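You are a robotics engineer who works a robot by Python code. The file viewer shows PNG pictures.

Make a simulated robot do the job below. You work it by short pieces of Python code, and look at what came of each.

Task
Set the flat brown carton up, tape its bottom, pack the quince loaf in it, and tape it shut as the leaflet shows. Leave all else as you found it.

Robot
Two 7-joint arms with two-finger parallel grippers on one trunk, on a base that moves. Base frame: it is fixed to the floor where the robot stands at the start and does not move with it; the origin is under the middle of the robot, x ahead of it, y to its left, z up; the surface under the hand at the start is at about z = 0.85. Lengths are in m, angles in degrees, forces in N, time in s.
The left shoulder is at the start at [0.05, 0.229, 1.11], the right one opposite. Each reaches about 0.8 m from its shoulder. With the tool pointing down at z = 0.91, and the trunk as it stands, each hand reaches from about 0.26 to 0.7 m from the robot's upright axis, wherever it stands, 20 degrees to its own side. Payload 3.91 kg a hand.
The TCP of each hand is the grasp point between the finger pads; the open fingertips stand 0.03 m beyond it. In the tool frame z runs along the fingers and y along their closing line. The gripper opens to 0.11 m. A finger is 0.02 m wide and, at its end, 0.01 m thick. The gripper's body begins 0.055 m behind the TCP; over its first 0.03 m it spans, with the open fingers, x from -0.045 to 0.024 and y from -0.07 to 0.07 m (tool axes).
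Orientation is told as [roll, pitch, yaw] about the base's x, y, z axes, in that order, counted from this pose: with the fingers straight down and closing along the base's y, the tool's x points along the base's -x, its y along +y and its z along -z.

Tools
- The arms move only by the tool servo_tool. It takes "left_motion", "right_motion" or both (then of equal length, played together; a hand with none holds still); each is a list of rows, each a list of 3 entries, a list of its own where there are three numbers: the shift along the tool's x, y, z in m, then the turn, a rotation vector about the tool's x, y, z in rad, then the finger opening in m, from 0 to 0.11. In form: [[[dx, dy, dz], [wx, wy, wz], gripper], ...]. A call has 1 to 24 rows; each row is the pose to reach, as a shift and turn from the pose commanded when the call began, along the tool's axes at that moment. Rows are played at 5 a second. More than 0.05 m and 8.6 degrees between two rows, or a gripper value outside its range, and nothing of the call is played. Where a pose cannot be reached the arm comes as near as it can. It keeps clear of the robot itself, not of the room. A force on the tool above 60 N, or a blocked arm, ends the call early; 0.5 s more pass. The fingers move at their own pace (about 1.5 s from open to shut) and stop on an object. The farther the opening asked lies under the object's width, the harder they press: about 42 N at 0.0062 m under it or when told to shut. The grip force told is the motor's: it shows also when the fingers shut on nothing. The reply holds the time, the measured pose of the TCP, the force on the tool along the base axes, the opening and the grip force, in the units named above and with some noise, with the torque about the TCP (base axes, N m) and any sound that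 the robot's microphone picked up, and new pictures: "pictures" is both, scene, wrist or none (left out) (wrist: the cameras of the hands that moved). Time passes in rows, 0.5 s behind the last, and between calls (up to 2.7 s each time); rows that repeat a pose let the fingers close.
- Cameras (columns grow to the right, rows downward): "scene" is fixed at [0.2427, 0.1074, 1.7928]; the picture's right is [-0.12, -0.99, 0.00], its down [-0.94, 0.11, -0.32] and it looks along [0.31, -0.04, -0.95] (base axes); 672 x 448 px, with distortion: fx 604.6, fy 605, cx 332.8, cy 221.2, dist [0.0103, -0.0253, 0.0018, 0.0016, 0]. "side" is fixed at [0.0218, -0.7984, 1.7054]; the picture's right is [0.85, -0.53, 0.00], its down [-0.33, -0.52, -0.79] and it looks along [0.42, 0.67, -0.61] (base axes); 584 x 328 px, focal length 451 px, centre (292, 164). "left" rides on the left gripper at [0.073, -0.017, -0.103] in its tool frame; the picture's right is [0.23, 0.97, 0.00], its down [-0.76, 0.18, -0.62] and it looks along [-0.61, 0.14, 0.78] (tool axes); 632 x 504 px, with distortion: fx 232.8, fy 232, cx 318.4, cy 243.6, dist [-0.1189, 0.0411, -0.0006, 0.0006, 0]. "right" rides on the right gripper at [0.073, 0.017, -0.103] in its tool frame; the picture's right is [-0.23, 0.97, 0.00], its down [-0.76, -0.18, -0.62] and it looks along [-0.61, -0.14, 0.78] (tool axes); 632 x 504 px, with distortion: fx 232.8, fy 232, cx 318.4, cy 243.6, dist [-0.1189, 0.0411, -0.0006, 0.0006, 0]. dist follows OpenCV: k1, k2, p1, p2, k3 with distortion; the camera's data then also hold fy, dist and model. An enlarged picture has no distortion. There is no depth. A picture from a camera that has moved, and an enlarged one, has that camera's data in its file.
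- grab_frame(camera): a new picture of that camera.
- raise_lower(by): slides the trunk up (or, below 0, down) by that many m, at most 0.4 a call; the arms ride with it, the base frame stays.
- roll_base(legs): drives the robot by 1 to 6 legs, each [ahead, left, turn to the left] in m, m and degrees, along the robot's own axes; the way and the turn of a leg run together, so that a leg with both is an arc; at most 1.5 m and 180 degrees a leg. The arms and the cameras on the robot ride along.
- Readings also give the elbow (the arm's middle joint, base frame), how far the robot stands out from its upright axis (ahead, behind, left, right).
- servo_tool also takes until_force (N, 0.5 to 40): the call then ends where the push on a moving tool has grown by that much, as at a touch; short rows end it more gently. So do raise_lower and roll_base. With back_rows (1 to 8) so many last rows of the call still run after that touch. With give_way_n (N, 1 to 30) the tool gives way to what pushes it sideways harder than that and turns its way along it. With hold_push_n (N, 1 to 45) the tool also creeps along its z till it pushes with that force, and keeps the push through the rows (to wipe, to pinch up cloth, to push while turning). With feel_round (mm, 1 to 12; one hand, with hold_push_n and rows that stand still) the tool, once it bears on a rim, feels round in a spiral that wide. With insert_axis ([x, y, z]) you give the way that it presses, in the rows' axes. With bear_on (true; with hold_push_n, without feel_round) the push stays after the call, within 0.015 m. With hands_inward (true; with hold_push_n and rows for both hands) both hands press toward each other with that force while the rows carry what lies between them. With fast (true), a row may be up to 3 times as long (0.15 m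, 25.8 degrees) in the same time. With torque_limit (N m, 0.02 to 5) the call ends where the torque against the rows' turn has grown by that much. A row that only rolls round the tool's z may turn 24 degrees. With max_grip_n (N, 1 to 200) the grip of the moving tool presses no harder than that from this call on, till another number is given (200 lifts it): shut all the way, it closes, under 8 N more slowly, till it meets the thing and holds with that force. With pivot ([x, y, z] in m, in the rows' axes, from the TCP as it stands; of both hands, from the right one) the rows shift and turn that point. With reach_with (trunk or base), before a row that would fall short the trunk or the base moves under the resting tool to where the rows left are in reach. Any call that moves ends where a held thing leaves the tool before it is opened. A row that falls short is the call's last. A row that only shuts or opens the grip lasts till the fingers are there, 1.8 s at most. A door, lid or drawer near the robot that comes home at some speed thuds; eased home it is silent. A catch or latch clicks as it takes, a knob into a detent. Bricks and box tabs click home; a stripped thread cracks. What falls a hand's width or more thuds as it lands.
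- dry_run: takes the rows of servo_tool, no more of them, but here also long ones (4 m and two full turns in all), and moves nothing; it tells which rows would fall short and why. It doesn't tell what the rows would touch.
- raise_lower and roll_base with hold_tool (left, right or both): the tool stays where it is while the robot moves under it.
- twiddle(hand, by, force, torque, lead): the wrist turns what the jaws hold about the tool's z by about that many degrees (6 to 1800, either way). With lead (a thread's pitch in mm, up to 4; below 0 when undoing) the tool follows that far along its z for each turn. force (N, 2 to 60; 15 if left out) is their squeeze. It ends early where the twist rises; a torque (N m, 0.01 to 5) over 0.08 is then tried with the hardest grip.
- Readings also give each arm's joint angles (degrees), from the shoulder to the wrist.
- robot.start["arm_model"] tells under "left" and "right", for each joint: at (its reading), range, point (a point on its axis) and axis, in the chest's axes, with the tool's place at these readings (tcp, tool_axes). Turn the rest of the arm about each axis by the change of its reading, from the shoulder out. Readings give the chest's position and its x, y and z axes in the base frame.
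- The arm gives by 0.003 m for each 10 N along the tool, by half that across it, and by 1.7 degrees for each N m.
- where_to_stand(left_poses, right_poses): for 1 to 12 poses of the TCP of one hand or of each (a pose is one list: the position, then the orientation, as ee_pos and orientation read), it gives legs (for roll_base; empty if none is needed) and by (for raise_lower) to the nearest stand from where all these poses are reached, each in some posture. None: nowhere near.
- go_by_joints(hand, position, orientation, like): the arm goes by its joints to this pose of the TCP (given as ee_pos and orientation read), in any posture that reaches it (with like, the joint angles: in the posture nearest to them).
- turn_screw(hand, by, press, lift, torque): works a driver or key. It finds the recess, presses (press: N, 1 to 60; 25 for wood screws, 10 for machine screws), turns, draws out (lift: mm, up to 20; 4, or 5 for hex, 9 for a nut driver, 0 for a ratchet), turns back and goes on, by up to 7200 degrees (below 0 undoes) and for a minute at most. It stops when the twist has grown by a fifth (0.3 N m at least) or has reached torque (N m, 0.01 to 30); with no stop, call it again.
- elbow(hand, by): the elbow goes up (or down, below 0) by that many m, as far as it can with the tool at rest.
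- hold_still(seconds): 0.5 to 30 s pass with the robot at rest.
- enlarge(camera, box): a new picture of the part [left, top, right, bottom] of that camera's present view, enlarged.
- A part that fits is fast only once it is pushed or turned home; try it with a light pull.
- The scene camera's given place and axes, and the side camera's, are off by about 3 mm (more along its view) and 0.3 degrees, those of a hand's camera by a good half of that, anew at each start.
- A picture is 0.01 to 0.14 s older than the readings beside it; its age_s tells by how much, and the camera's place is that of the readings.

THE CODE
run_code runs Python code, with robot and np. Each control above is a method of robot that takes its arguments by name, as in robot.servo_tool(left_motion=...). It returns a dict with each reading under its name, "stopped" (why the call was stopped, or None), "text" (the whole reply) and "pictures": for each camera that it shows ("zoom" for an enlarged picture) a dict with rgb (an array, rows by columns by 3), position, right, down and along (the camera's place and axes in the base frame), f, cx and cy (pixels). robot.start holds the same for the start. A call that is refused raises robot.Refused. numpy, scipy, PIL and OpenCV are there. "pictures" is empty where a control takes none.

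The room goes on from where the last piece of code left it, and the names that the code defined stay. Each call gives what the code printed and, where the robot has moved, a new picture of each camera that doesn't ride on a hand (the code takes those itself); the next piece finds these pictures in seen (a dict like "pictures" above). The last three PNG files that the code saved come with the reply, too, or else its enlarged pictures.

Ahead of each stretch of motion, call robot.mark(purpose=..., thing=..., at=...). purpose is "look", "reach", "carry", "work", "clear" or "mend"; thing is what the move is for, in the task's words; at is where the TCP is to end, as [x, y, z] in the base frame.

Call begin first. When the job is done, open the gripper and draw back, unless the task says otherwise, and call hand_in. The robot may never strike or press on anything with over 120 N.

Request:
begin()

```text
The code runs in /workdir/runs/start0.
time: 0.0
left_ee_pos: [0.4664, 0.194, 1.0878]
left_orientation: [0.1, 0.0, 0.0]
left_ft_force: [0.6, -0.4, -0.3]
left_ft_torque: [-0.02, 0.0, 0.04]
left_width: 0.1101
left_grip_force: 0.1
left_joint angles: [99.5, 39.7, -72.4, 92.8, -80.9, 113.0, -123.8]
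left_elbow: [0.2972, 0.4136, 1.1593]
right_ee_pos: [0.5071, -0.229, 1.0334]
right_orientation: [0.0, 0.0, 0.0]
right_ft_force: [-0.1, -0.7, -0.1]
right_ft_torque: [0.02, -0.02, 0.0]
right_width: 0.1098
right_grip_force: 0.1
right_joint angles: [85.1, 38.9, -61.5, 86.8, -95.7, 115.1, -134.4]
right_elbow: [0.3031, -0.4098, 1.0997]
trunk travel left (down, up): [-0.33, 0.173]
robot x, y, heading: [0.0026, -0.0021, -0.1]
stands out: [0.555, 0.295, 0.482, 0.484]
chest position: [0.0003, -0.0003, 1.1103]
chest axes: [[1.0, 0.0, 0.0], [0.0, 1.0, 0.0], [0.0, 0.0, 1.0]]
at 0 s; pictures: scene, side
```

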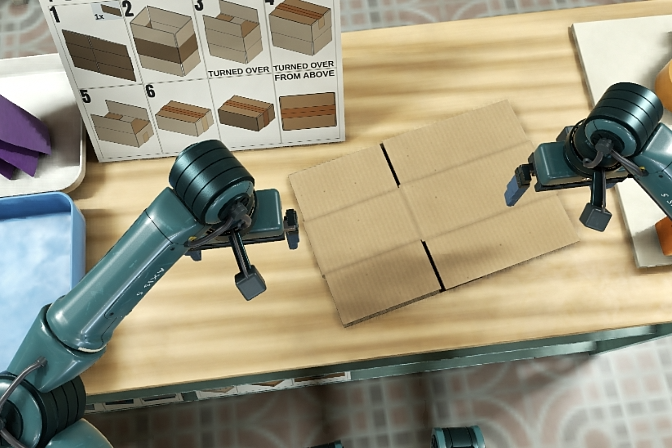

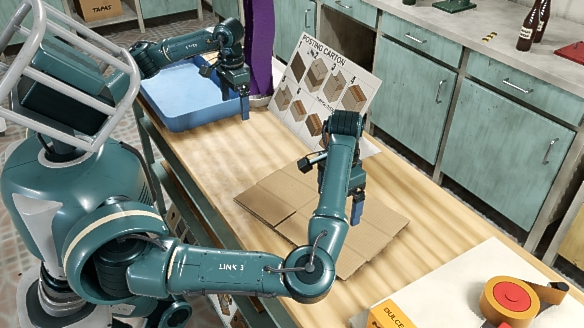

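```python
from PIL import Image
def sv(r,name,key='zoom'):
    Image.fromarray(r['pictures'][key]['rgb']).save(name)
r=robot.enlarge(camera='scene',box=[40,0,360,170]); sv(r,'a.png')
r=robot.enlarge(camera='side',box=[255,20,395,160]); sv(r,'b.png')
r=robot.enlarge(camera='side',box=[350,210,584,328]); sv(r,'c.png')
print(robot.start.keys()); print(robot.start['arm_model'])
```

```text
dict_keys(['stopped', 'text', 'time', 'left_ee_pos', 'left_orientation', 'left_ft_force', 'left_ft_torque', 'left_width', 'left_grip_force', 'left_joint angles', 'left_elbow', 'right_ee_pos', 'right_orientation', 'right_ft_force', 'right_ft_torque', 'right_width', 'right_grip_force', 'right_joint angles', 'right_elbow', 'trunk travel left (down, up)', 'robot x, y, heading', 'stands out', 'chest position', 'chest axes', 'pictures', 'arm_model'])
{'left': {'at': [99.47, 39.67, -72.44, 92.81, -80.87, 113.01, -123.77], 'range': [[-66.0, 170.0], [-23.0, 147.0], [-147.0, 147.0], [2.0, 144.0], [-164.0, 164.0], [-115.0, 115.0], [-172.0, 172.0]], 'point': [[0.05, 0.1646, 0.0], [0.05, 0.229, 0.0], [0.1206, 0.2884, 0.0118], [0.2964, 0.4122, 0.0472], [0.3613, 0.3509, 0.0877], [0.4659, 0.195, 0.1675], [0.4659, 0.195, 0.1125]], 'axis': [[0.0, -1.0, 0.0], [-0.1646, 0.0, 0.9864], [-0.7592, -0.6384, -0.1267], [0.3469, -0.2322, -0.9087], [-0.5128, 0.7643, -0.3911], [0.8304, 0.5571, 0.0], [-0.0001, 0.0002, 1.0]], 'slides': [False, False, False, False, False, False, False], 'tcp': [0.4659, 0.1949, -0.0225], 'tool_axes': [[-1.0, -0.0016, -0.0001], [-0.0016, 1.0, -0.0002], [0.0001, -0.0002, -1.0]]}, 'right': {'at': [85.08, 38.94, -61.5, 86.8, -95.73, 115.06, -134.38], 'range': [[-66.0, 170.0], [-23.0, 147.0], [-147.0, 147.0], [2.0, 144.0], [-164.0, 164.0], [-115.0, 115.0], [-172.0, 172.0]], 'point': [[0.05, -0.1646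, 0.0], [0.05, -0.229, 0.0], [0.1221, -0.2875, -0.0062], [0.3021, -0.4102, -0.0121], [0.3777, -0.3613, 0.0267], [0.5069, -0.2293, 0.1131], [0.507, -0.2293, 0.0581]], 'axis': [[0.0, -1.0, 0.0], [-0.0858, 0.0, -0.9963], [0.7749, -0.6285, -0.0667], [-0.2234, -0.3711, 0.9013], [0.6336, 0.6474, 0.4236], [-0.7147, 0.6995, 0.0], [0.0001, 0.0001, -1.0]], 'slides': [False, False, False, False, False, False, False], 'tcp': [0.507, -0.2293, -0.0769], 'tool_axes': [[-1.0, 0.0, -0.0001], [0.0, 1.0, 0.0001], [0.0001, 0.0001, -1.0]]}}
at 0 s; pictures: a.png, b.png, c.png
```

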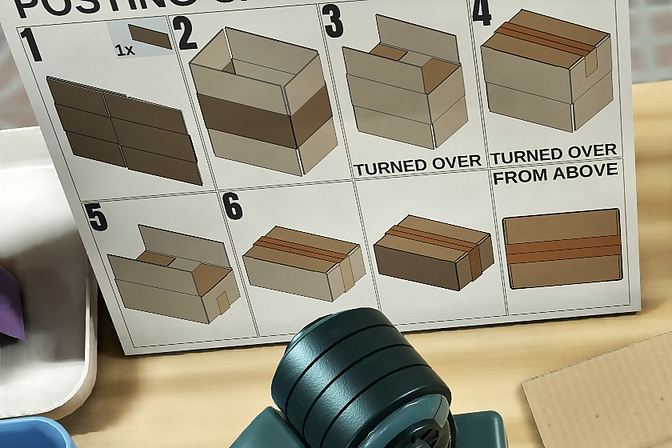

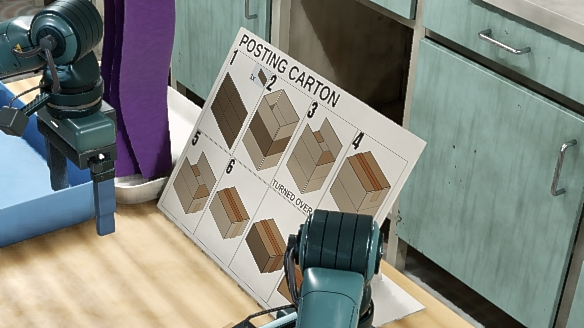

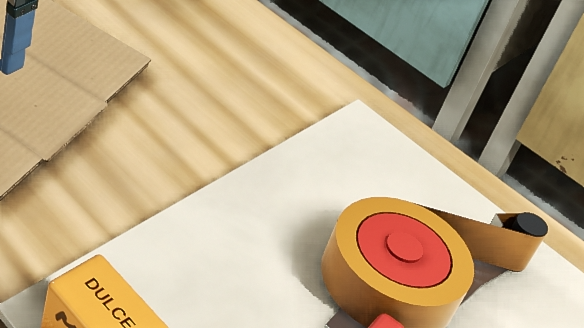

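```python
r=robot.enlarge(camera='scene',box=[195,0,345,100]); sv(r,'a.png')
r=robot.enlarge(camera='scene',box=[205,70,345,150]); sv(r,'b.png')
r=robot.enlarge(camera='scene',box=[75,70,225,165]); sv(r,'c.png')
```

```text
at 0 s; pictures: a.png, b.png, c.png
```

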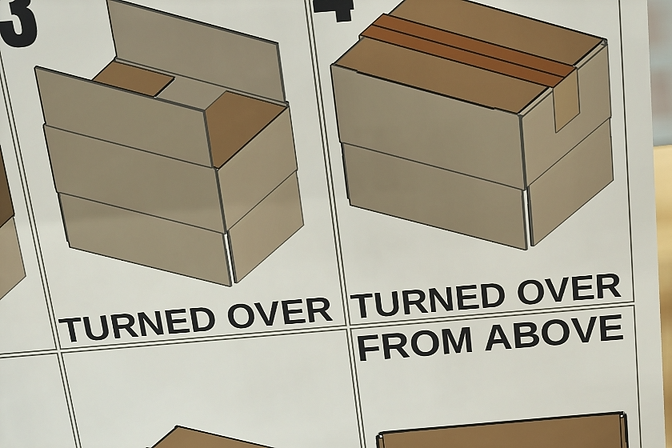

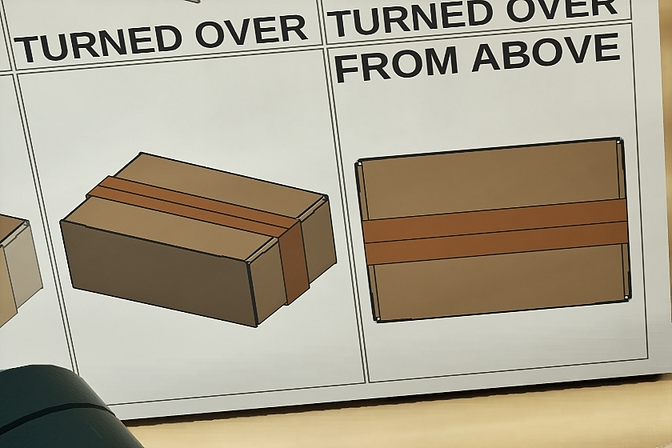

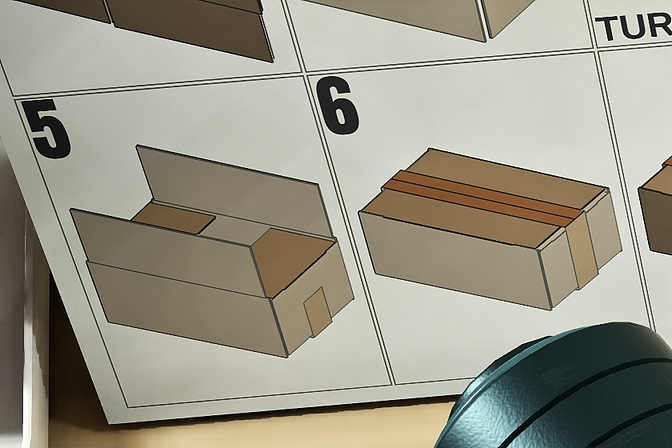

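```python
r=robot.grab_frame(camera='right'); sv(r,'a.png','right'); R0=r['pictures']['right']
r=robot.grab_frame(camera='left'); sv(r,'b.png','left'); L0=r['pictures']['left']
r=robot.enlarge(camera='scene',box=[270,80,600,340]); sv(r,'c.png')
print({k:v for k,v in R0.items() if k!='rgb'})
print({k:v for k,v in r['pictures']['zoom'].items() if k!='rgb'})
```

```text
{'position': array([ 0.4341, -0.2114,  1.1369]), 'right': array([ 2.275e-01,  9.737e-01, -8.000e-04]), 'down': array([ 0.7619, -0.1775,  0.623 ]), 'along': array([ 0.6065, -0.1423, -0.7822]), 'f': 232.8, 'cx': 318.4, 'cy': 243.6, 'fy': 232.0, 'dist': array([-0.1189,  0.0411, -0.0006,  0.0006,  0.    ]), 'model': 'radial', 'age_s': 0.049}
{'position': array([0.2427, 0.1074, 1.7928]), 'right': array([-0.1201, -0.9928,  0.    ]), 'down': array([-0.9419,  0.1139, -0.316 ]), 'along': array([ 0.3137, -0.0379, -0.9488]), 'f': 1042.4, 'cx': 160.4, 'cy': 243.4, 'age_s': 0.1}
at 0 s; pictures: a.png, b.png, c.png
```

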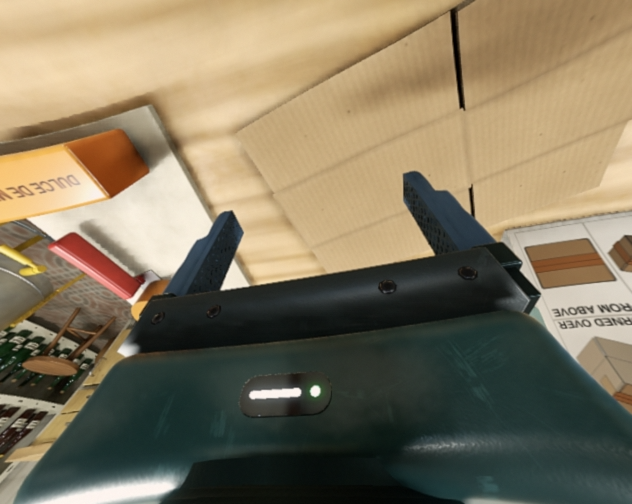

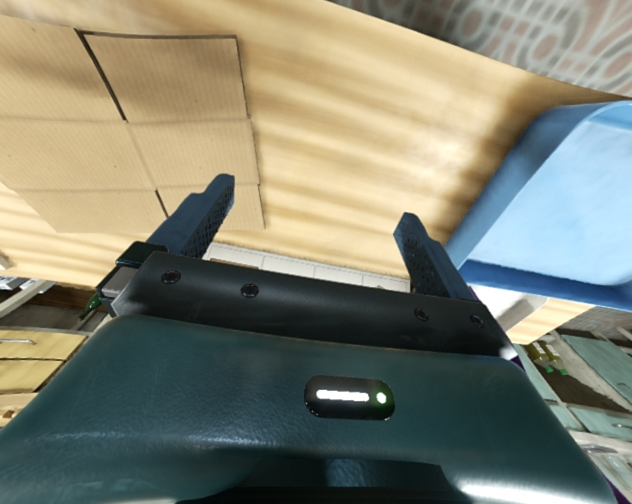

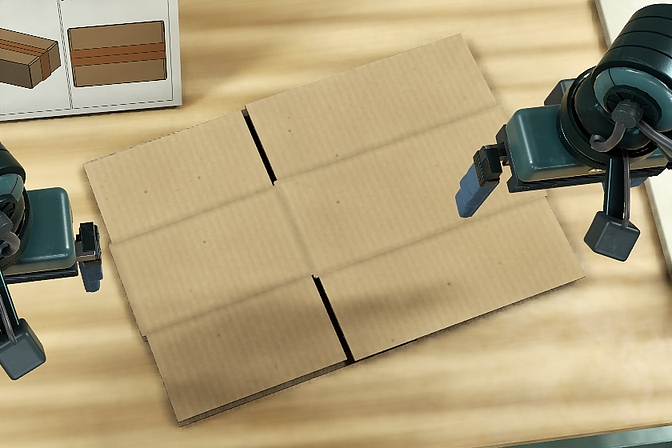

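```python
import cv2
from scipy.spatial.transform import Rotation as Rot
np.set_printoptions(precision=4,suppress=True)
def ray(c,u,v):
    fy=c.get('fy',c['f'])
    if 'dist' in c and c['dist'] is not None:
        K=np.array([[c['f'],0,c['cx']],[0,fy,c['cy']],[0,0,1.]])
        p=cv2.undistortPointsIter(np.array([[[u,v]]],float),K,np.array(c['dist'],float),None,None,(3,100,1e-9))[0,0]
    else: p=[(u-c['cx'])/c['f'],(v-c['cy'])/fy]
    d=p[0]*np.array(c['right'])+p[1]*np.array(c['down'])+np.array(c['along'])
    return np.array(c['position'],float),d/np.linalg.norm(d)
def onz(c,u,v,z):
    o,d=ray(c,u,v); return o+d*(z-o[2])/d[2]
def proj(c,P):
    q=np.array(P,float)-np.array(c['position'])
    x,y,z=q@np.array(c['right']),q@np.array(c['down']),q@np.array(c['along'])
    x/=z;y/=z
    if 'dist' in c and c['dist'] is not None:
        k1,k2,p1,p2,k3=c['dist']; r2=x*x+y*y; s=1+k1*r2+k2*r2*r2+k3*r2**3
        x,y=x*s+2*p1*x*y+p2*(r2+2*x*x),y*s+p1*(r2+2*y*y)+2*p2*x*y
    return np.array([c['cx']+c['f']*x,c['cy']+c.get('fy',c['f'])*y])
def tri(*obs):
    A=np.zeros((3,3));b=np.zeros(3);rs=[]
    for c,u,v in obs:
        o,d=ray(c,u,v);M=np.eye(3)-np.outer(d,d);A+=M;b+=M@o;rs.append((o,M))
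    p=np.linalg.solve(A,b)
    return p,[round(float(np.linalg.norm(M@(p-o))),4) for o,M in rs]
def zoom(cam,box,name):
    r=robot.enlarge(camera=cam,box=box); sv(r,name); return r['pictures']['zoom']
Z=r['pictures']['zoom']
pts={'TL':(84,163),'Tm':(244,109),'TR':(461,33),'BL':(179,422),'Bm':(351,361),'BR':(585,277),'c1':(274,183),'c2':(315,277),'l1':(109,243),'l2':(143,336),'r1':(497,105),'r2':(547,196),'BLlow':(181,427)}
P={k:onz(Z,*v,0.857) for k,v in pts.items()}
for k in P: print(k,P[k])
for a,b in [('TL','Tm'),('Tm','TR'),('BL','Bm'),('Bm','BR'),('c1','c2'),('Tm','c1'),('c2','Bm'),('l1','c1'),('c1','r1'),('l2','c2'),('c2','r2')]:
    d=P[b]-P[a];print(a,b,np.linalg.norm(d).round(4),np.degrees(np.arctan2(d[1],d[0])).round(1))
S0=robot.start['pictures']['scene'];D0=robot.start['pictures']['side']
for uv in [(88,395),(670,321),(342,32),(660,0),(100,162),(346,141),(572,23),(637,266),(85,215)]: print(uv,onz(S0,*uv,0.85))
Za=zoom('side',[220,140,420,290],'a.png')
Zb=zoom('right',[0,100,220,330],'b.png')
Zc=zoom('side',[460,255,584,328],'c.png')
```

```text
TL [0.6427 0.1338 0.857 ]
Tm [ 0.6812 -0.0288  0.857 ]
TR [ 0.7388 -0.2597  0.857 ]
BL [0.3828 0.0737 0.857 ]
Bm [ 0.419 -0.089  0.857]
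BR [ 0.4715 -0.3206  0.857 ]
c1 [ 0.5999 -0.0462  0.857 ]
c2 [ 0.5018 -0.0697  0.857 ]
l1 [0.5583 0.1183 0.857 ]
l2 [0.465  0.0967 0.857 ]
r1 [ 0.6554 -0.2781  0.857 ]
r2 [ 0.5551 -0.3045  0.857 ]
BLlow [0.3782 0.0725 0.857 ]
TL Tm 0.1671 -76.7
Tm TR 0.2379 -76.0
BL Bm 0.1667 -77.5
Bm BR 0.2375 -77.2
c1 c2 0.1009 -166.5
Tm c1 0.0831 -168.0
c2 Bm 0.085 -166.9
l1 c1 0.1696 -75.8
c1 r1 0.2385 -76.5
l2 c2 0.1704 -77.5
c2 r2 0.2408 -77.2
(88, 395) [0.3265 0.4674 0.85  ]
(670, 321) [ 0.33   -0.4304  0.85  ]
(342, 32) [0.9157 0.0092 0.85  ]
(660, 0) [ 0.9148 -0.5899  0.85  ]
(100, 162) [0.7075 0.4502 0.85  ]
(346, 141) [0.696  0.0298 0.85  ]
(572, 23) [ 0.884  -0.4137  0.85  ]
(637, 266) [ 0.4215 -0.404   0.85  ]
(85, 215) [0.6146 0.4746 0.85  ]
at 0 s; pictures: a.png, b.png, c.png
```

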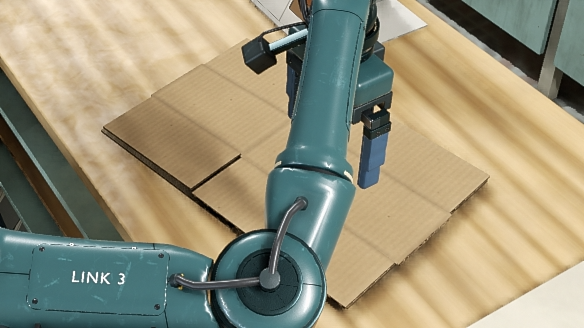

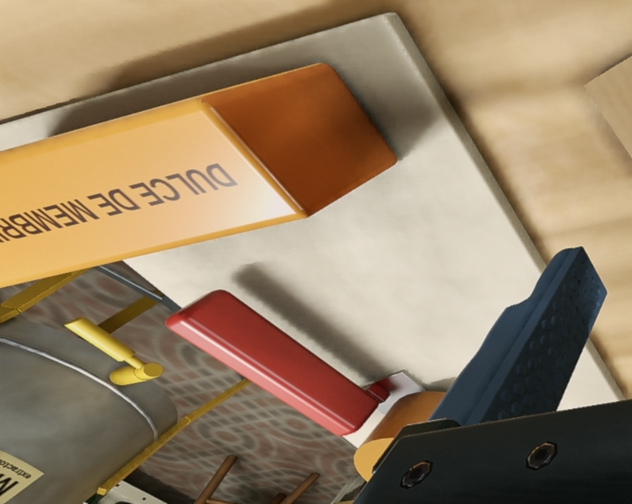

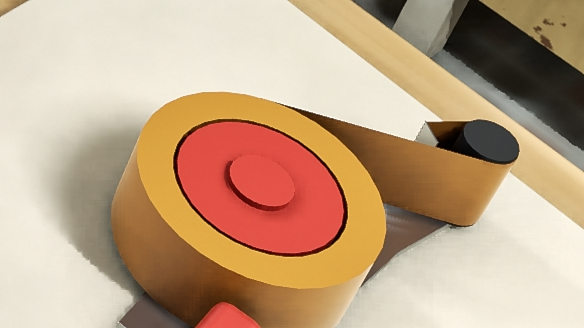

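```python
Za=zoom('side',[228,185,318,245],'a.png')
Zb=zoom('side',[325,210,425,285],'b.png')
Zc=zoom('scene',[325,260,455,335],'c.png')
```

```text
at 0 s; pictures: a.png, b.png, c.png
```

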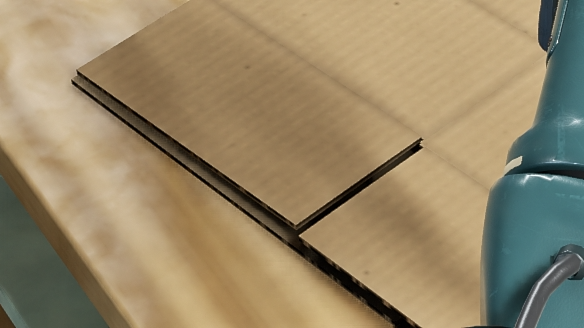

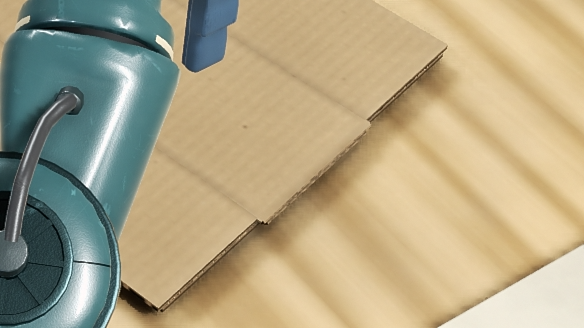

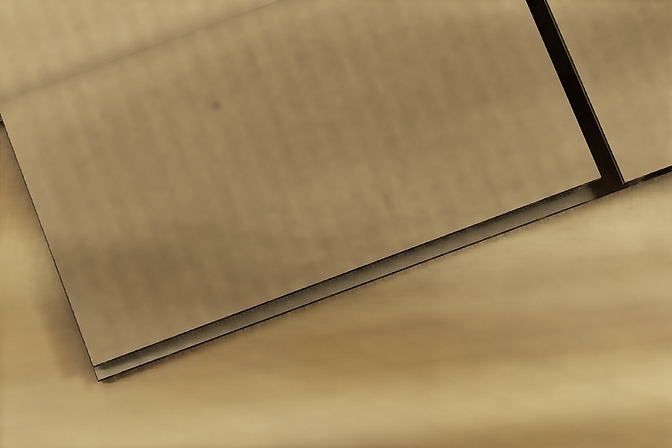

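```python
Zd=zoom('left',[40,10,280,200],'a.png')
Ze=zoom('scene',[560,0,672,280],'b.png')
Zf=zoom('side',[360,278,470,328],'c.png')
```

```text
at 0 s; pictures: a.png, b.png, c.png
```

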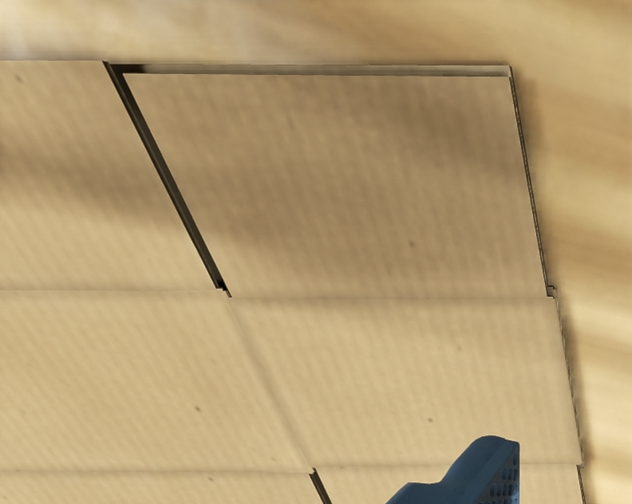

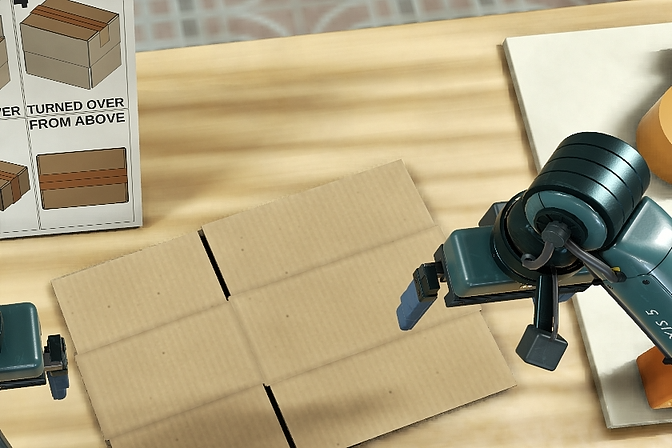

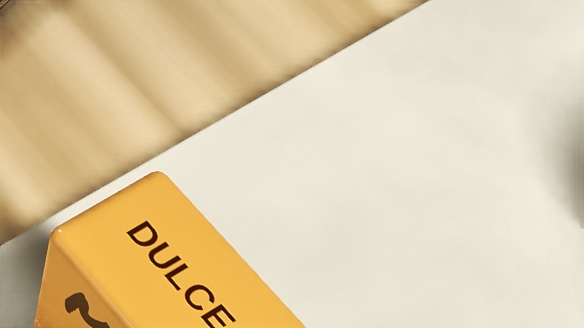

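```python
# table/carton height by triangulation
print('BL top',tri((Za,77,71),(Zc,93,366),(Zd,510,77)))
print('BL low',tri((Za,71,81),(Zc,98,380),(Zd,511,67)))
print('T1 slot corner',tri((Za,297,225),(Zc,601,178),(Zd,123,74)))
print('T2 slot corner',tri((Za,299,236),(Zc,625,182),(Zd,103,62)))
print('slot root',tri((Za,421,138),(Zd,224,290)))
Zg=zoom('side',[460,255,584,328],'c.png')
Zr=zoom('right',[0,100,220,330],'b.png')
print('board corner',tri((Ze,610,427),(Zr,385,15)))
print('loaf top corners',tri((Zf,160,172),(Zr,305,217)),tri((Zf,52,232),(Zr,203,100)))
print('handle front',tri((Zg,225,304),(Zr,378,403)))
for z in (0.915,):
  for n,uv in dict(rollc=(261,188),roller=(490,141),blade=(427,122),rollL=(137,145),rollR=(385,232),handle=(240,308)).items(): print(n,onz(Zg,*uv,z))
  for n,uv in dict(hend1=(168,320),hend2=(220,292),hf1=(350,435),hf2=(378,403)).items(): print(n,onz(Zr,*uv,0.905))
def ortho(c,z,x0,x1,y0,y1,s=2000):
    xs=np.arange(x1,x0,-1/s);ys=np.arange(y1,y0,-1/s)
    X,Y=np.meshgrid(xs,ys,indexing='ij');Q=np.stack([X,Y,np.full_like(X,z)],-1)
    uv=proj(c,Q.reshape(-1,3)).reshape(2,*X.shape).astype(np.float32)
    return cv2.remap(c['rgb'],uv[0],uv[1],cv2.INTER_LINEAR)
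Image.fromarray(ortho(Zg,0.915,0.58,0.9,-0.75,-0.42)).save('a.png')
Zh=zoom('side',[535,272,580,310],'c.png')
```

```text
BL top (array([0.3832, 0.0785, 0.8552]), [0.0015, 0.0038, 0.003])
BL low (array([0.3794, 0.0776, 0.8508]), [0.0018, 0.0041, 0.0032])
T1 slot corner (array([ 0.4202, -0.0814,  0.8618]), [0.0018, 0.0033, 0.0026])
T2 slot corner (array([ 0.4179, -0.0882,  0.8618]), [0.0022, 0.0035, 0.0027])
slot root (array([ 0.5009, -0.0616,  0.8626]), [0.0001, 0.0001])
board corner (array([ 0.4184, -0.4023,  0.8572]), [0.0002, 0.0002])
loaf top corners (array([ 0.4818, -0.4409,  0.9368]), [0.0018, 0.0018]) (array([ 0.4299, -0.4394,  0.9365]), [0.0013, 0.0013])
handle front (array([ 0.6582, -0.5859,  0.8854]), [0.0075, 0.0075])
rollc [ 0.7093 -0.5622  0.915 ]
roller [ 0.8229 -0.603   0.915 ]
blade [ 0.8078 -0.5806  0.915 ]
rollL [ 0.6805 -0.5159  0.915 ]
rollR [ 0.7365 -0.6071  0.915 ]
handle [ 0.6484 -0.5969  0.915 ]
hend1 [ 0.532  -0.6241  0.905 ]
hend2 [ 0.5216 -0.5709  0.905 ]
hf1 [ 0.6597 -0.6004  0.905 ]
hf2 [ 0.6316 -0.5505  0.905 ]
at 0 s; pictures: b.png, a.png, c.png
```

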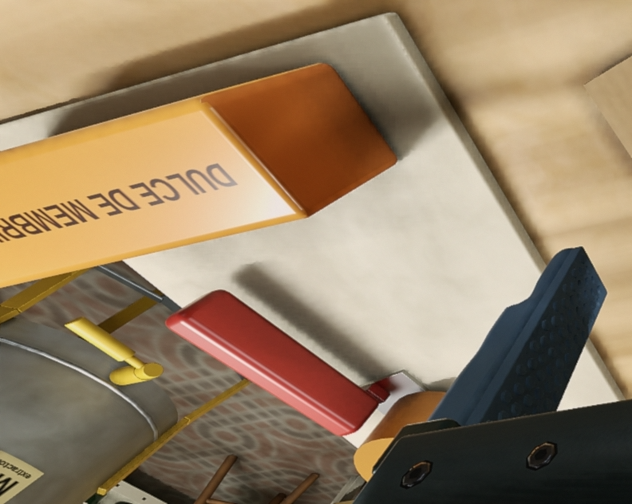

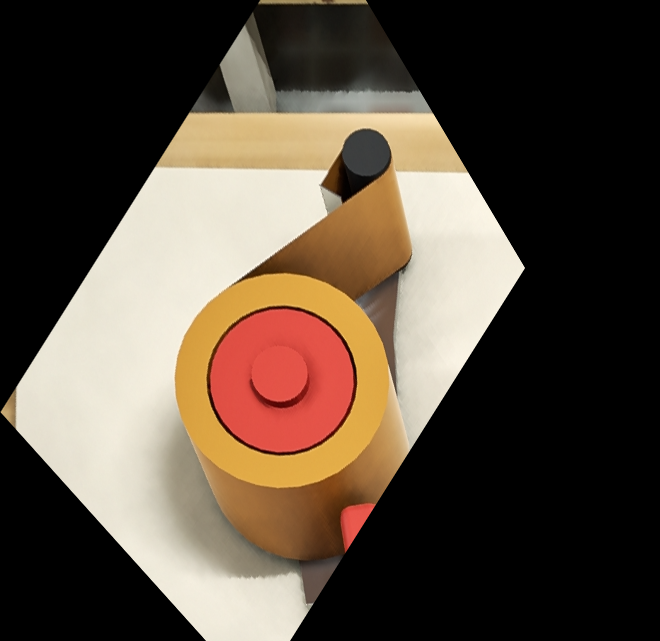

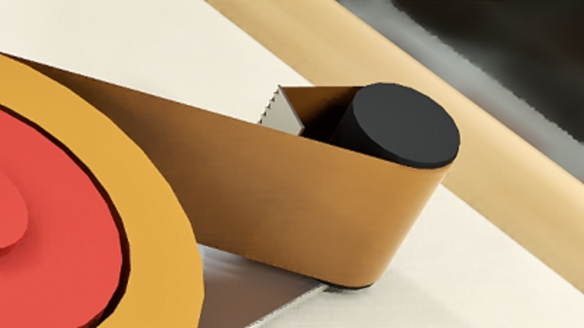

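```python
from scipy.spatial.transform import Slerp
from scipy.optimize import least_squares
from scipy.interpolate import PchipInterpolator
RT0=np.diag([-1.,1,-1]); EZ=np.array([0,0,1.])
A=lambda *a: np.array(a,float)
nrm=lambda v: np.array(v,float)/np.linalg.norm(v)
sind=lambda a: np.sin(np.radians(a)); cosd=lambda a: np.cos(np.radians(a))
def rot(ax,deg): return Rot.from_rotvec(nrm(ax)*np.radians(deg)).as_matrix()
def o2R(o): return Rot.from_euler('xyz',o,degrees=True).as_matrix()@RT0
def R2o(R): return Rot.from_matrix(R@RT0.T).as_euler('xyz',degrees=True)
def mkR(z,x):
    z=nrm(z);x=np.array(x,float);x=nrm(x-z*(x@z));return np.stack([x,np.cross(z,x),z],1)
def ang(Ra,Rb): return np.degrees(Rot.from_matrix(Ra.T@Rb).magnitude())
last=dict(robot.start); HANDS=('left','right')
def meas(h,r=None):
    r=r or last; return np.array(r[h+'_ee_pos'],float),o2R(r[h+'_orientation'])
cmd={h:[*meas(h),0.11] for h in HANDS}
def sync(h): cmd[h][0],cmd[h][1]=meas(h)
def show(r=None,hs=HANDS):
    r=r or last
    for h in hs: print(h,'p',np.array(r[h+'_ee_pos']),'o',np.array(r[h+'_orientation']),'F',np.array(r[h+'_ft_force']),'T',np.array(r[h+'_ft_torque']),'w',r[h+'_width'],'g',r[h+'_grip_force'],'q',np.round(r[h+'_joint angles']),'err',((np.array(r[h+'_ee_pos'])-cmd[h][0])*1000).round(1))
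    print('t',r['time'],'stopped',r['stopped'],'chest',r['chest position'],{k:v for k,v in r.items() if k not in robot.start})
def rows_from(base,poses):
    p0,R0_=base[0],base[1]
    return [[(R0_.T@(p-p0)).tolist(),Rot.from_matrix(R0_.T@R).as_rotvec().tolist(),float(np.clip(g,0,0.11))] for p,R,g in poses]
def upd(r):
    global last
    last={k:v for k,v in last.items() if k in robot.start}; last.update(r); return r
def play(tr,quiet=False,**kw):
    n=len(next(iter(tr.values()))); k=int(np.ceil(n/24)); ed=np.linspace(0,n,k+1).round().astype(int)
    for i in range(k):
        a={h+'_motion':rows_from(cmd[h],tr[h][ed[i]:ed[i+1]]) for h in tr}
        r=upd(robot.servo_tool(**a,**kw))
        for h in tr: cmd[h]=list(tr[h][ed[i+1]-1])
        if r['stopped']:
            for h in tr: sync(h)
            break
        if any(np.linalg.norm(meas(h)[0]-cmd[h][0])>0.012 or ang(meas(h)[1],cmd[h][1])>5 for h in tr) and 'hold_push_n' not in kw:
            print('FELL SHORT'); show(); print(r['text'])
            for h in tr: sync(h)
            r['stopped']='short'; break
    if not quiet: show(hs=list(tr))
    return r
def plan(ways,v=0.04,w=7.5,start=None,smooth=2,nmin=1):
    # ways: hand -> list of (p,R,g), equal lengths; corners are rounded a little
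    W={h:[tuple((start or cmd)[h])]+[tuple(x) for x in ways[h]] for h in ways}
    m=len(next(iter(W.values())))
    d=[max(max(np.linalg.norm(W[h][i+1][0]-W[h][i][0])/v,ang(W[h][i][1],W[h][i+1][1])/w,1e-3) for h in W) for i in range(m-1)]
    T=np.r_[0,np.cumsum(d)]; n=max(nmin,int(np.ceil(T[-1]-1e-6))); ts=np.linspace(0,T[-1],n+1)[1:]
    out={}
    for h in W:
        Pp=np.array([x[0] for x in W[h]]); sl=Slerp(T,Rot.from_matrix([x[1] for x in W[h]])); G=[x[2] for x in W[h]]
        out[h]=[(np.array([np.interp(t,T,Pp[:,j]) for j in range(3)]),sl(min(t,T[-1])).as_matrix(),float(np.interp(t,T,G))) for t in ts]
    return out
def go(v=0.04,w=7.5,nmin=1,left=None,right=None,**kw):
    ways={h:x for h,x in (('left',left),('right',right)) if x is not None}
    return play(plan(ways,v,w,nmin=nmin),**kw)
def dry(left=None,right=None):
    a={h+'_motion':rows_from(cmd[h],x) for h,x in (('left',left),('right',right)) if x is not None}
    print(robot.dry_run(**a)['text'])
AM=robot.start['arm_model']
def fk(h,q,chest=A(0,0,1.11),cR=np.eye(3)):
    m=AM[h];R=np.eye(3);t=np.zeros(3);pts=[]
    for i in range(7):
        p=np.array(m['point'][i]);pts.append(R@p+t)
        Ri=rot(m['axis'][i],q[i]-m['at'][i]); t=R@(p-Ri@p)+t; R=R@Ri
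    return chest+cR@(R@np.array(m['tcp'])+t),cR@R@np.array(m['tool_axes']).T,[chest+cR@p for p in pts]
def ik(h,p,R,q0,chest=A(0,0,1.11),cR=np.eye(3)):
    rg=np.array(AM[h]['range']);mid=rg.mean(1);hw=(rg[:,1]-rg[:,0])/2
    q0=np.clip(q0,rg[:,0]+.1,rg[:,1]-.1)
    def f(q):
        a,b,_=fk(h,q,chest,cR)
        return np.r_[(a-p)*1000,Rot.from_matrix(b@R.T).as_rotvec()*200,(q-q0)*0.01,0.3*((q-mid)/hw)**6]
    s=least_squares(f,q0,bounds=(rg[:,0],rg[:,1]),max_nfev=60)
    return s.x,np.linalg.norm(s.fun[:6])
def mark(purpose,thing,at): robot.mark(purpose=purpose,thing=thing,at=[float(x) for x in at])
# fold edges
print('r1',tri((Z,497,105),(Zb,370,122),(R0,312,247)),'r2',tri((Z,547,196),(Zb,263,222),(R0,271,193)))
print('R0 on z',onz(R0,312,247,.856),onz(R0,271,193,.856),'side',onz(Zb,370,122,.856),onz(Zb,263,222,.856))
print('left cam l1,l2',onz(Zd,583,466,.856),onz(Zd,554,297,.856))
u=A(sind(13),-cosd(13),0); vv=A(cosd(13),sind(13),0)
eA=A(0.511,0.111,0.85); eC=A(0.604,-0.289,0.85)
RL=mkR(u*cosd(30)-EZ*sind(30),EZ); RR=mkR(-u*sind(12)-EZ*cosd(12),vv)
# left: lower tip corner at tool (-0.01,0,0.03); right: inner tip corner of the outer finger
sgn=np.sign(RR[:,1]@u); tipR=A(0,sgn*0.055,0.03); tipL=A(-0.01,0,0.03)
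pL=eA-u*0.015+EZ*0.012-RL@tipL; pR=eC+u*0.012+EZ*0.014-RR@tipR
print(pL,pR,sgn)
Rm=o2R([0,0,-85])
wl=[(A(0.485,0.19,1.0),Slerp([0,1],Rot.from_matrix([cmd['left'][1],RL]))(0.55).as_matrix(),0.08),(pL+EZ*0.03,RL,0.05),(pL,RL,0.05)]
wr=[(A(0.55,-0.25,1.0),Rm,0.11),(pR+EZ*0.03,RR,0.11),(pR,RR,0.11)]
dry(wl,wr)
print(ik('left',pL,RL,A(99,40,-72,93,-80,60,-20)),ik('right',pR,RR,A(85,39,-61,87,-95,100,30)))
```

```text
r1 (array([ 0.6522, -0.2742,  0.8621]), [0.0018, 0.0004, 0.0018]) r2 (array([ 0.5507, -0.3007,  0.8656]), [0.0015, 0.0006, 0.001])
R0 on z [ 0.6563 -0.2738  0.856 ] [ 0.5538 -0.3042  0.856 ] side [ 0.6564 -0.2706  0.856 ] [ 0.5562 -0.2948  0.856 ]
left cam l1,l2 [0.5595 0.1266 0.856 ] [0.4663 0.1043 0.856 ]
[0.5029 0.1461 0.8857] [ 0.596  -0.2544  0.9048] 1.0
every row is in reach
(array([ 55.7373,  54.5279, -66.6341,  94.8271, -58.777 ,  46.0696,
       -63.1523]), np.float64(0.004055175545933545)) (array([ 77.7946,  32.0277, -67.3349,  55.3391, -95.7991,  95.42  ,
         8.4551]), np.float64(0.00293614103890806))
at 0 s; pictures: scene, side
```

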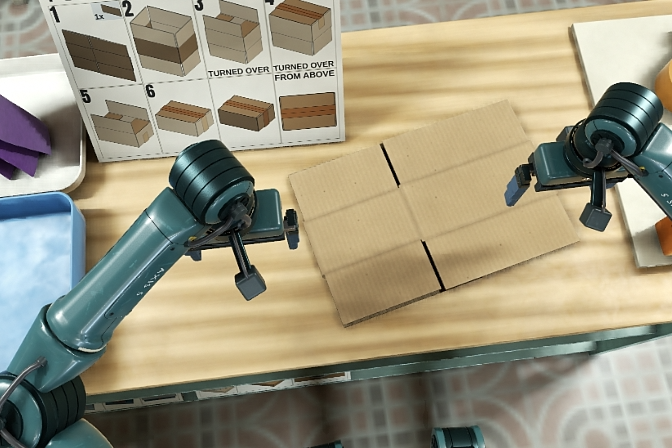

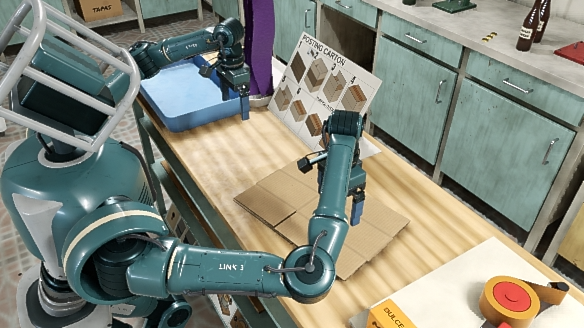

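```python
eA=A(0.513,0.1145,0.85); eC=A(0.605,-0.288,0.85)
RL=mkR(u*cosd(35)-EZ*sind(35),EZ)
pL=eA-u*0.010+EZ*0.012-RL@tipL; pR=eC+u*0.010+EZ*0.014-RR@tipR
wl=[(A(0.485,0.18,1.0),Slerp([0,1],Rot.from_matrix([cmd['left'][1],RL]))(0.55).as_matrix(),0.08),(pL+EZ*0.02,RL,0.05),(pL,RL,0.05)]
wr=[(A(0.555,-0.245,0.985),Rm,0.11),(pR+EZ*0.02,RR,0.11),(pR,RR,0.11)]
mark('reach','flat brown carton',pR)
r=go(left=wl,right=wr,pictures='wrist')
sv(r,'a.png','left');sv(r,'b.png','right');L1=r['pictures']['left'];R1=r['pictures']['right']
```

```text
left p [0.5076 0.1434 0.8876] o [ -0.3  55.2 102.7] F [ 0.5 -0.4  0.3] T [ 0.02 -0.02 -0.01] w 0.0508 g 0.0 q [ 68.  55. -80.  95. -58.  44. -60.] err [1.1 0.8 0.2]
right p [ 0.5956 -0.253   0.9061] o [ -12.2    0.1 -167.2] F [ 0.4  0.1 -0.9] T [-0.02 -0.01  0.02] w 0.1098 g 0.1 q [ 82.  33. -77.  55. -89.  92.   9.] err [-1.  -1.6  1.3]
t 5.1 stopped None chest [0.0003, -0.0002, 1.1113] {"left joints allow a turn about the tool's z of": [120.0, -280.0], "right joints allow a turn about the tool's z of": [160.0, -180.0]}
at 5 s; pictures: scene, side, a.png, b.png
```

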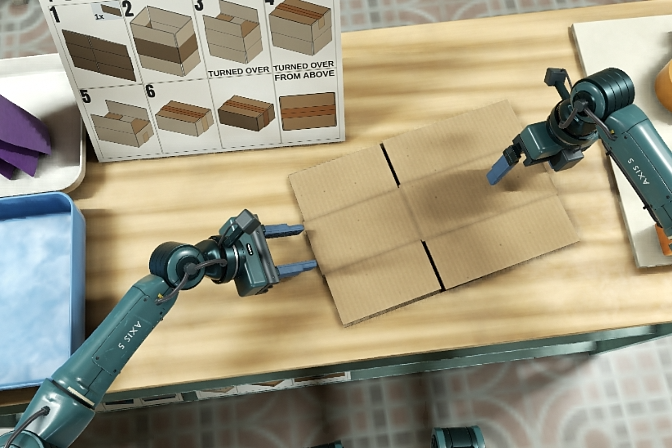

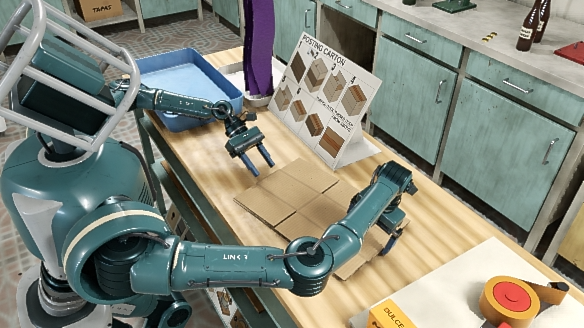

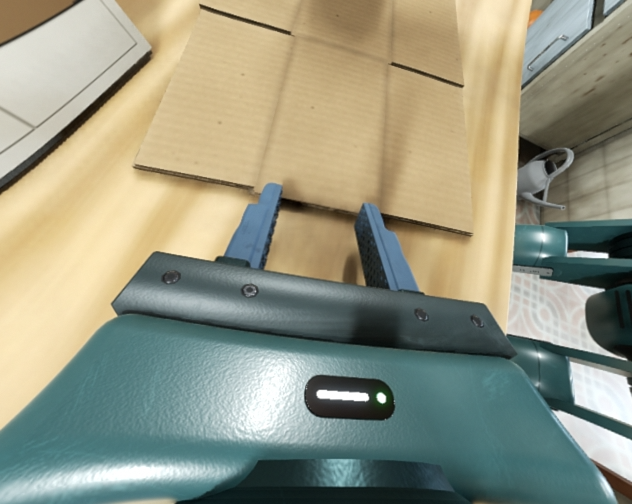

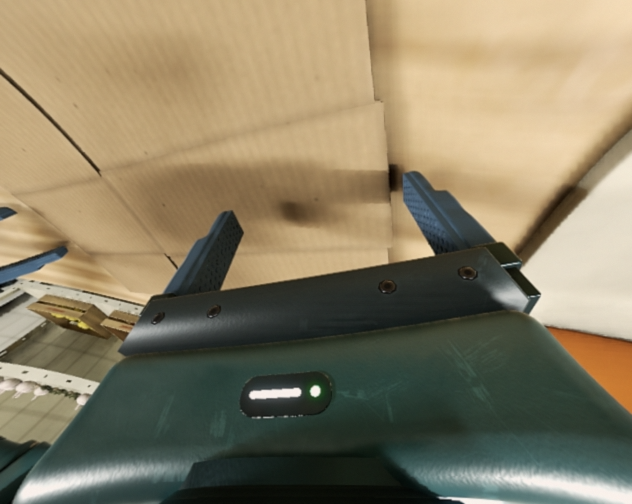

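```python
p,R=meas('right')
for sx in (-.01,.01):
    print([proj(R1,p+R@A(sx,sy,0.03)).round(0) for sy in (-.065,-.055,.055,.065)])
print('C edge',onz(R1,382,101,.856),onz(R1,388,248,.856),'A edge',onz(L1,253,187,.856),onz(L1,384,216,.856))
mark('reach','flat brown carton',pL-EZ*0.012)
r=go(left=[(pL-EZ*0.02,RL,0.05)],v=0.002,until_force=3)
p,R=meas('left');print('left tip z',(p+R@tipL))
r=go(right=[(pR-EZ*0.02,RR,0.11)],v=0.002,until_force=3)
p,R=meas('right');print('right tip z',(p+R@A(0,.065,.03)))
print(r['text'])
```

```text
[array([237., 238.]), array([249., 235.]), array([408., 204.]), array([423., 201.])]
[array([224., 215.]), array([237., 212.]), array([407., 176.]), array([424., 172.])]
C edge [ 0.654  -0.2764  0.856 ] [ 0.549  -0.2974  0.856 ] A edge [0.5586 0.1182 0.856 ] [0.4623 0.0977 0.856 ]
left p [0.507  0.1438 0.8761] o [ -0.3  55.2 102.7] F [0.4 0.6 0.6] T [-0.05  0.01  0.02] w 0.0508 g 0.1 q [ 66.  54. -80.  94. -58.  43. -62.] err [0. 0. 0.]
t 7.3 stopped stopped in row 8 (left hand): the force on the tool changed by as much as was asked; the commanded pose now lies on the row's line, as far along as the tool got chest [0.0004, -0.0002, 1.1112] {"left joints allow a turn about the tool's z of": [110.0, -280.0], 'stopped in row 8 (left hand)': "the force on the tool changed by as much as was asked; the commanded pose now lies on the row's line, as far along as the tool got"}
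left tip z [0.5113 0.1254 0.8508]
right p [ 0.5962 -0.2512  0.8925] o [ -12.     0.  -167.1] F [-0.5 -0.7  1.2] T [-0.04 -0.03  0.  ] w 0.1098 g 0.1 q [ 81.  33. -77.  55. -89.  90.   8.] err [0. 0. 0.]
t 9.6 stopped stopped in row 9 (right hand): the force on the tool changed by as much as was asked; the commanded pose now lies on the row's line, as far along as the tool got chest [0.0004, -0.0002, 1.1112] {"right joints allow a turn about the tool's z of": [160.0, -180.0], 'stopped in row 9 (right hand)': "the force on the tool changed by as much as was asked; the commanded pose now lies on the row's line, as far along as the tool got"}
right tip z [ 0.609  -0.3071  0.8496]
time: 9.6
left_ee_pos: [0.5069, 0.1438, 0.8761]
left_orientation: [-0.3, 55.2, 102.6]
left_ft_force: [0.4, 0.4, -0.3]
left_ft_torque: [-0.03, -0.02, -0.02]
left_width: 0.0508
left_grip_force: 0.0
left_joint angles: [66.2, 54.3, -80.4, 94.1, -57.6, 42.9, -61.7]
left_elbow: [0.2312, 0.4694, 1.0354]
right_ee_pos: [0.5962, -0.2512, 0.8925]
right_orientation: [-12.0, 0.0, -167.1]
right_ft_force: [-0.5, -0.7, 1.2]
right_ft_torque: [-0.04, -0.03, 0.0]
right_width: 0.1098
right_grip_force: 0.1
right_joint angles: [80.7, 32.8, -76.9, 55.0, -89.1, 90.3, 8.5]
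right_elbow: [0.3202, -0.3828, 1.073]
right joints allow a turn about the tool's z of: [160.0, -180.0]
trunk travel left (down, up): [-0.331, 0.172]
robot x, y, heading: [0.0026, -0.0021, -0.1]
stands out: [0.703, 0.295, 0.535, 0.444]
chest position: [0.0004, -0.0002, 1.1112]
chest axes: [[1.0, 0.0, 0.0001], [0.0, 1.0, 0.0], [-0.0001, 0.0, 1.0]]
stopped in row 9 (right hand): the force on the tool changed by as much as was asked; the commanded pose now lies on the row's line, as far along as the tool got
at 10 s; pictures: scene, side
```

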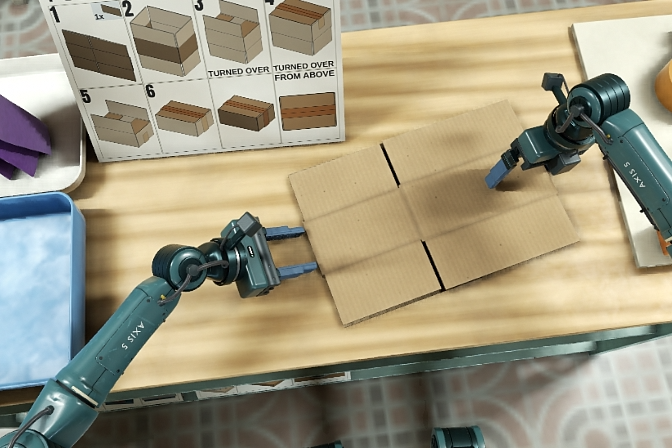

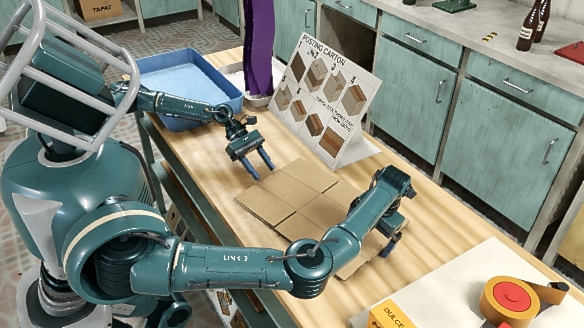

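```python
def show(r=None,hs=HANDS):
    r=r or last
    for h in hs: print(h,'p',np.array(r[h+'_ee_pos']),'o',np.array(r[h+'_orientation']),'F',np.array(r[h+'_ft_force']),'T',np.array(r[h+'_ft_torque']),'w',r[h+'_width'],'g',r[h+'_grip_force'],'q',np.round(r[h+'_joint angles']),'err',((np.array(r[h+'_ee_pos'])-cmd[h][0])*1000).round(1))
    print('t',r['time'],'stopped',r['stopped'],'chest',r['chest position'],{k:v for k,v in r.items() if k not in robot.start and 'allow a turn' not in k and 'stopped in' not in k})
mark('work','flat brown carton',cmd['right'][0]-u*0.014)
r=go(left=[(cmd['left'][0]+u*0.016+EZ*0.0005,RL,0.05)],right=[(cmd['right'][0]-u*0.02+EZ*0.0008,RR,0.11)],v=0.0015,until_force=8,pictures='wrist')
sv(r,'a.png','left');sv(r,'b.png','right')
```

```text
left p [0.5092 0.1353 0.877 ] o [ -0.5  54.7 102.4] F [0.2 1.3 0.4] T [-0.02 -0.02 -0.02] w 0.0508 g 0.0 q [ 67.  53. -81.  94. -59.  43. -60.] err [0. 0. 0.]
right p [ 0.5941 -0.2404  0.8931] o [ -11.7    0.3 -167.4] F [-0.9 -0.1  0.3] T [0.03 0.01 0.01] w 0.1098 g 0.1 q [ 81.  32. -77.  57. -90.  90.  11.] err [0. 0. 0.]
t 12.8 stopped stopped in row 13 (left hand): the force on the tool changed by as much as was asked; the commanded pose now lies on the row's line, as far along as the tool got chest [0.0004, -0.0002, 1.1112] {}
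at 13 s; pictures: scene, side, a.png, b.png
```

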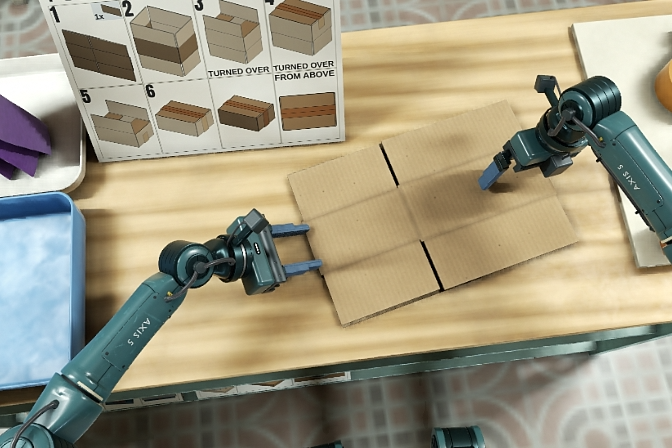

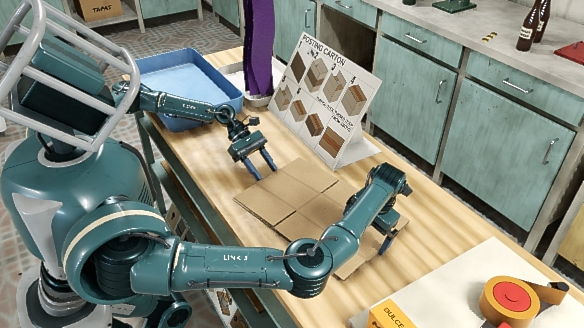

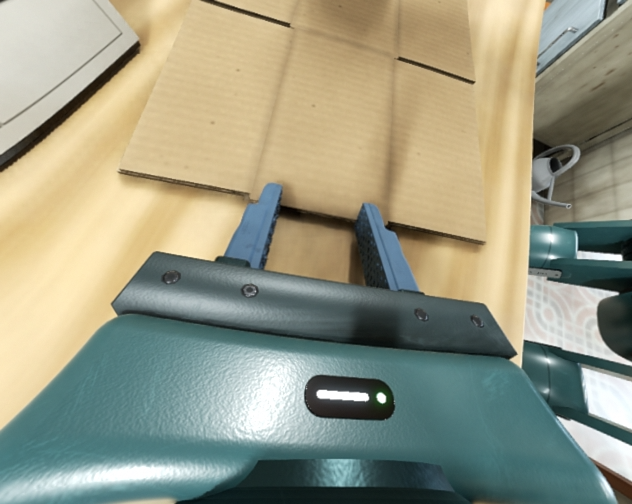

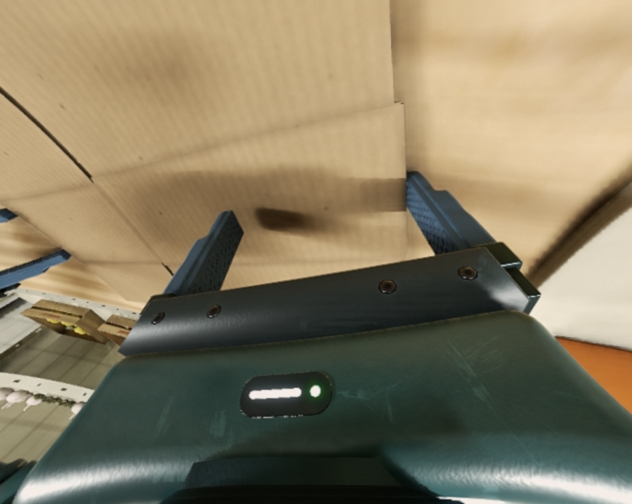

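```python
pR0=cmd['right'][0].copy(); RRc=cmd['right'][1].copy(); pL0=cmd['left'][0].copy()
def arcR(th,pre=0.004): return pR0-u*(pre+0.17*(1-cosd(th)))+EZ*0.17*sind(th)
mark('work','flat brown carton',arcR(20))
tr=[(arcR(0,0.002),RRc,.11),(arcR(0),RRc,.11)]+[(arcR(t),RRc,.11) for t in (1,2.5,4,6,8,10,12,14,16,18,20)]
r=play({'right':tr},until_force=30,pictures='wrist'); show(hs=['left'])
sv(r,'b.png','right'); Za=zoom('side',[220,140,420,290],'a.png')
```

```text
right p [ 0.5916 -0.2319  0.9509] o [ -10.8    0.1 -167.4] F [  1.8 -10.9   0.6] T [-0.39 -0.11  0.03] w 0.1098 g 0.4 q [ 86.  32. -76.  59. -88.  96.  14.] err [ 0.7 -5.4 -0.3]
t 16.1 stopped None chest [0.0001, -0.0004, 1.1113] {}
left p [0.5094 0.1374 0.877 ] o [ -0.3  54.9 102.6] F [-2.1  9.6  2.9] T [ 0.1  -0.01 -0.12] w 0.0508 g 0.0 q [ 67.  53. -81.  94. -58.  43. -61.] err [0.2 2.1 0. ]
t 16.1 stopped None chest [0.0001, -0.0004, 1.1113] {}
at 16 s; pictures: scene, side, b.png, a.png
```

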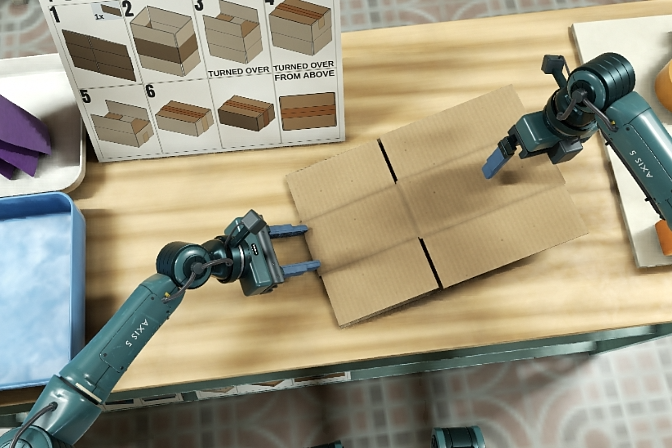

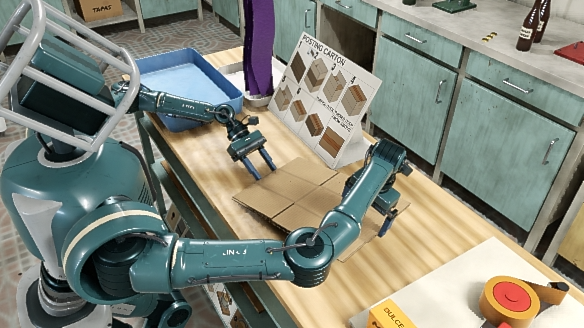

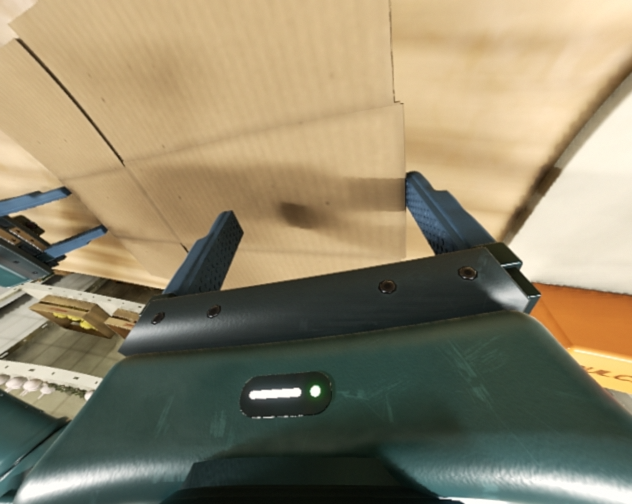

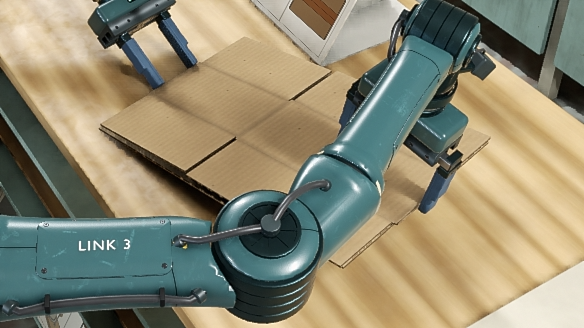

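```python
Za=zoom('side',[228,180,318,240],'a.png')
Zc=zoom('scene',[325,230,505,335],'c.png')
Zb=zoom('side',[320,195,400,265],'b.png')
```

```text
at 16 s; pictures: a.png, c.png, b.png
```

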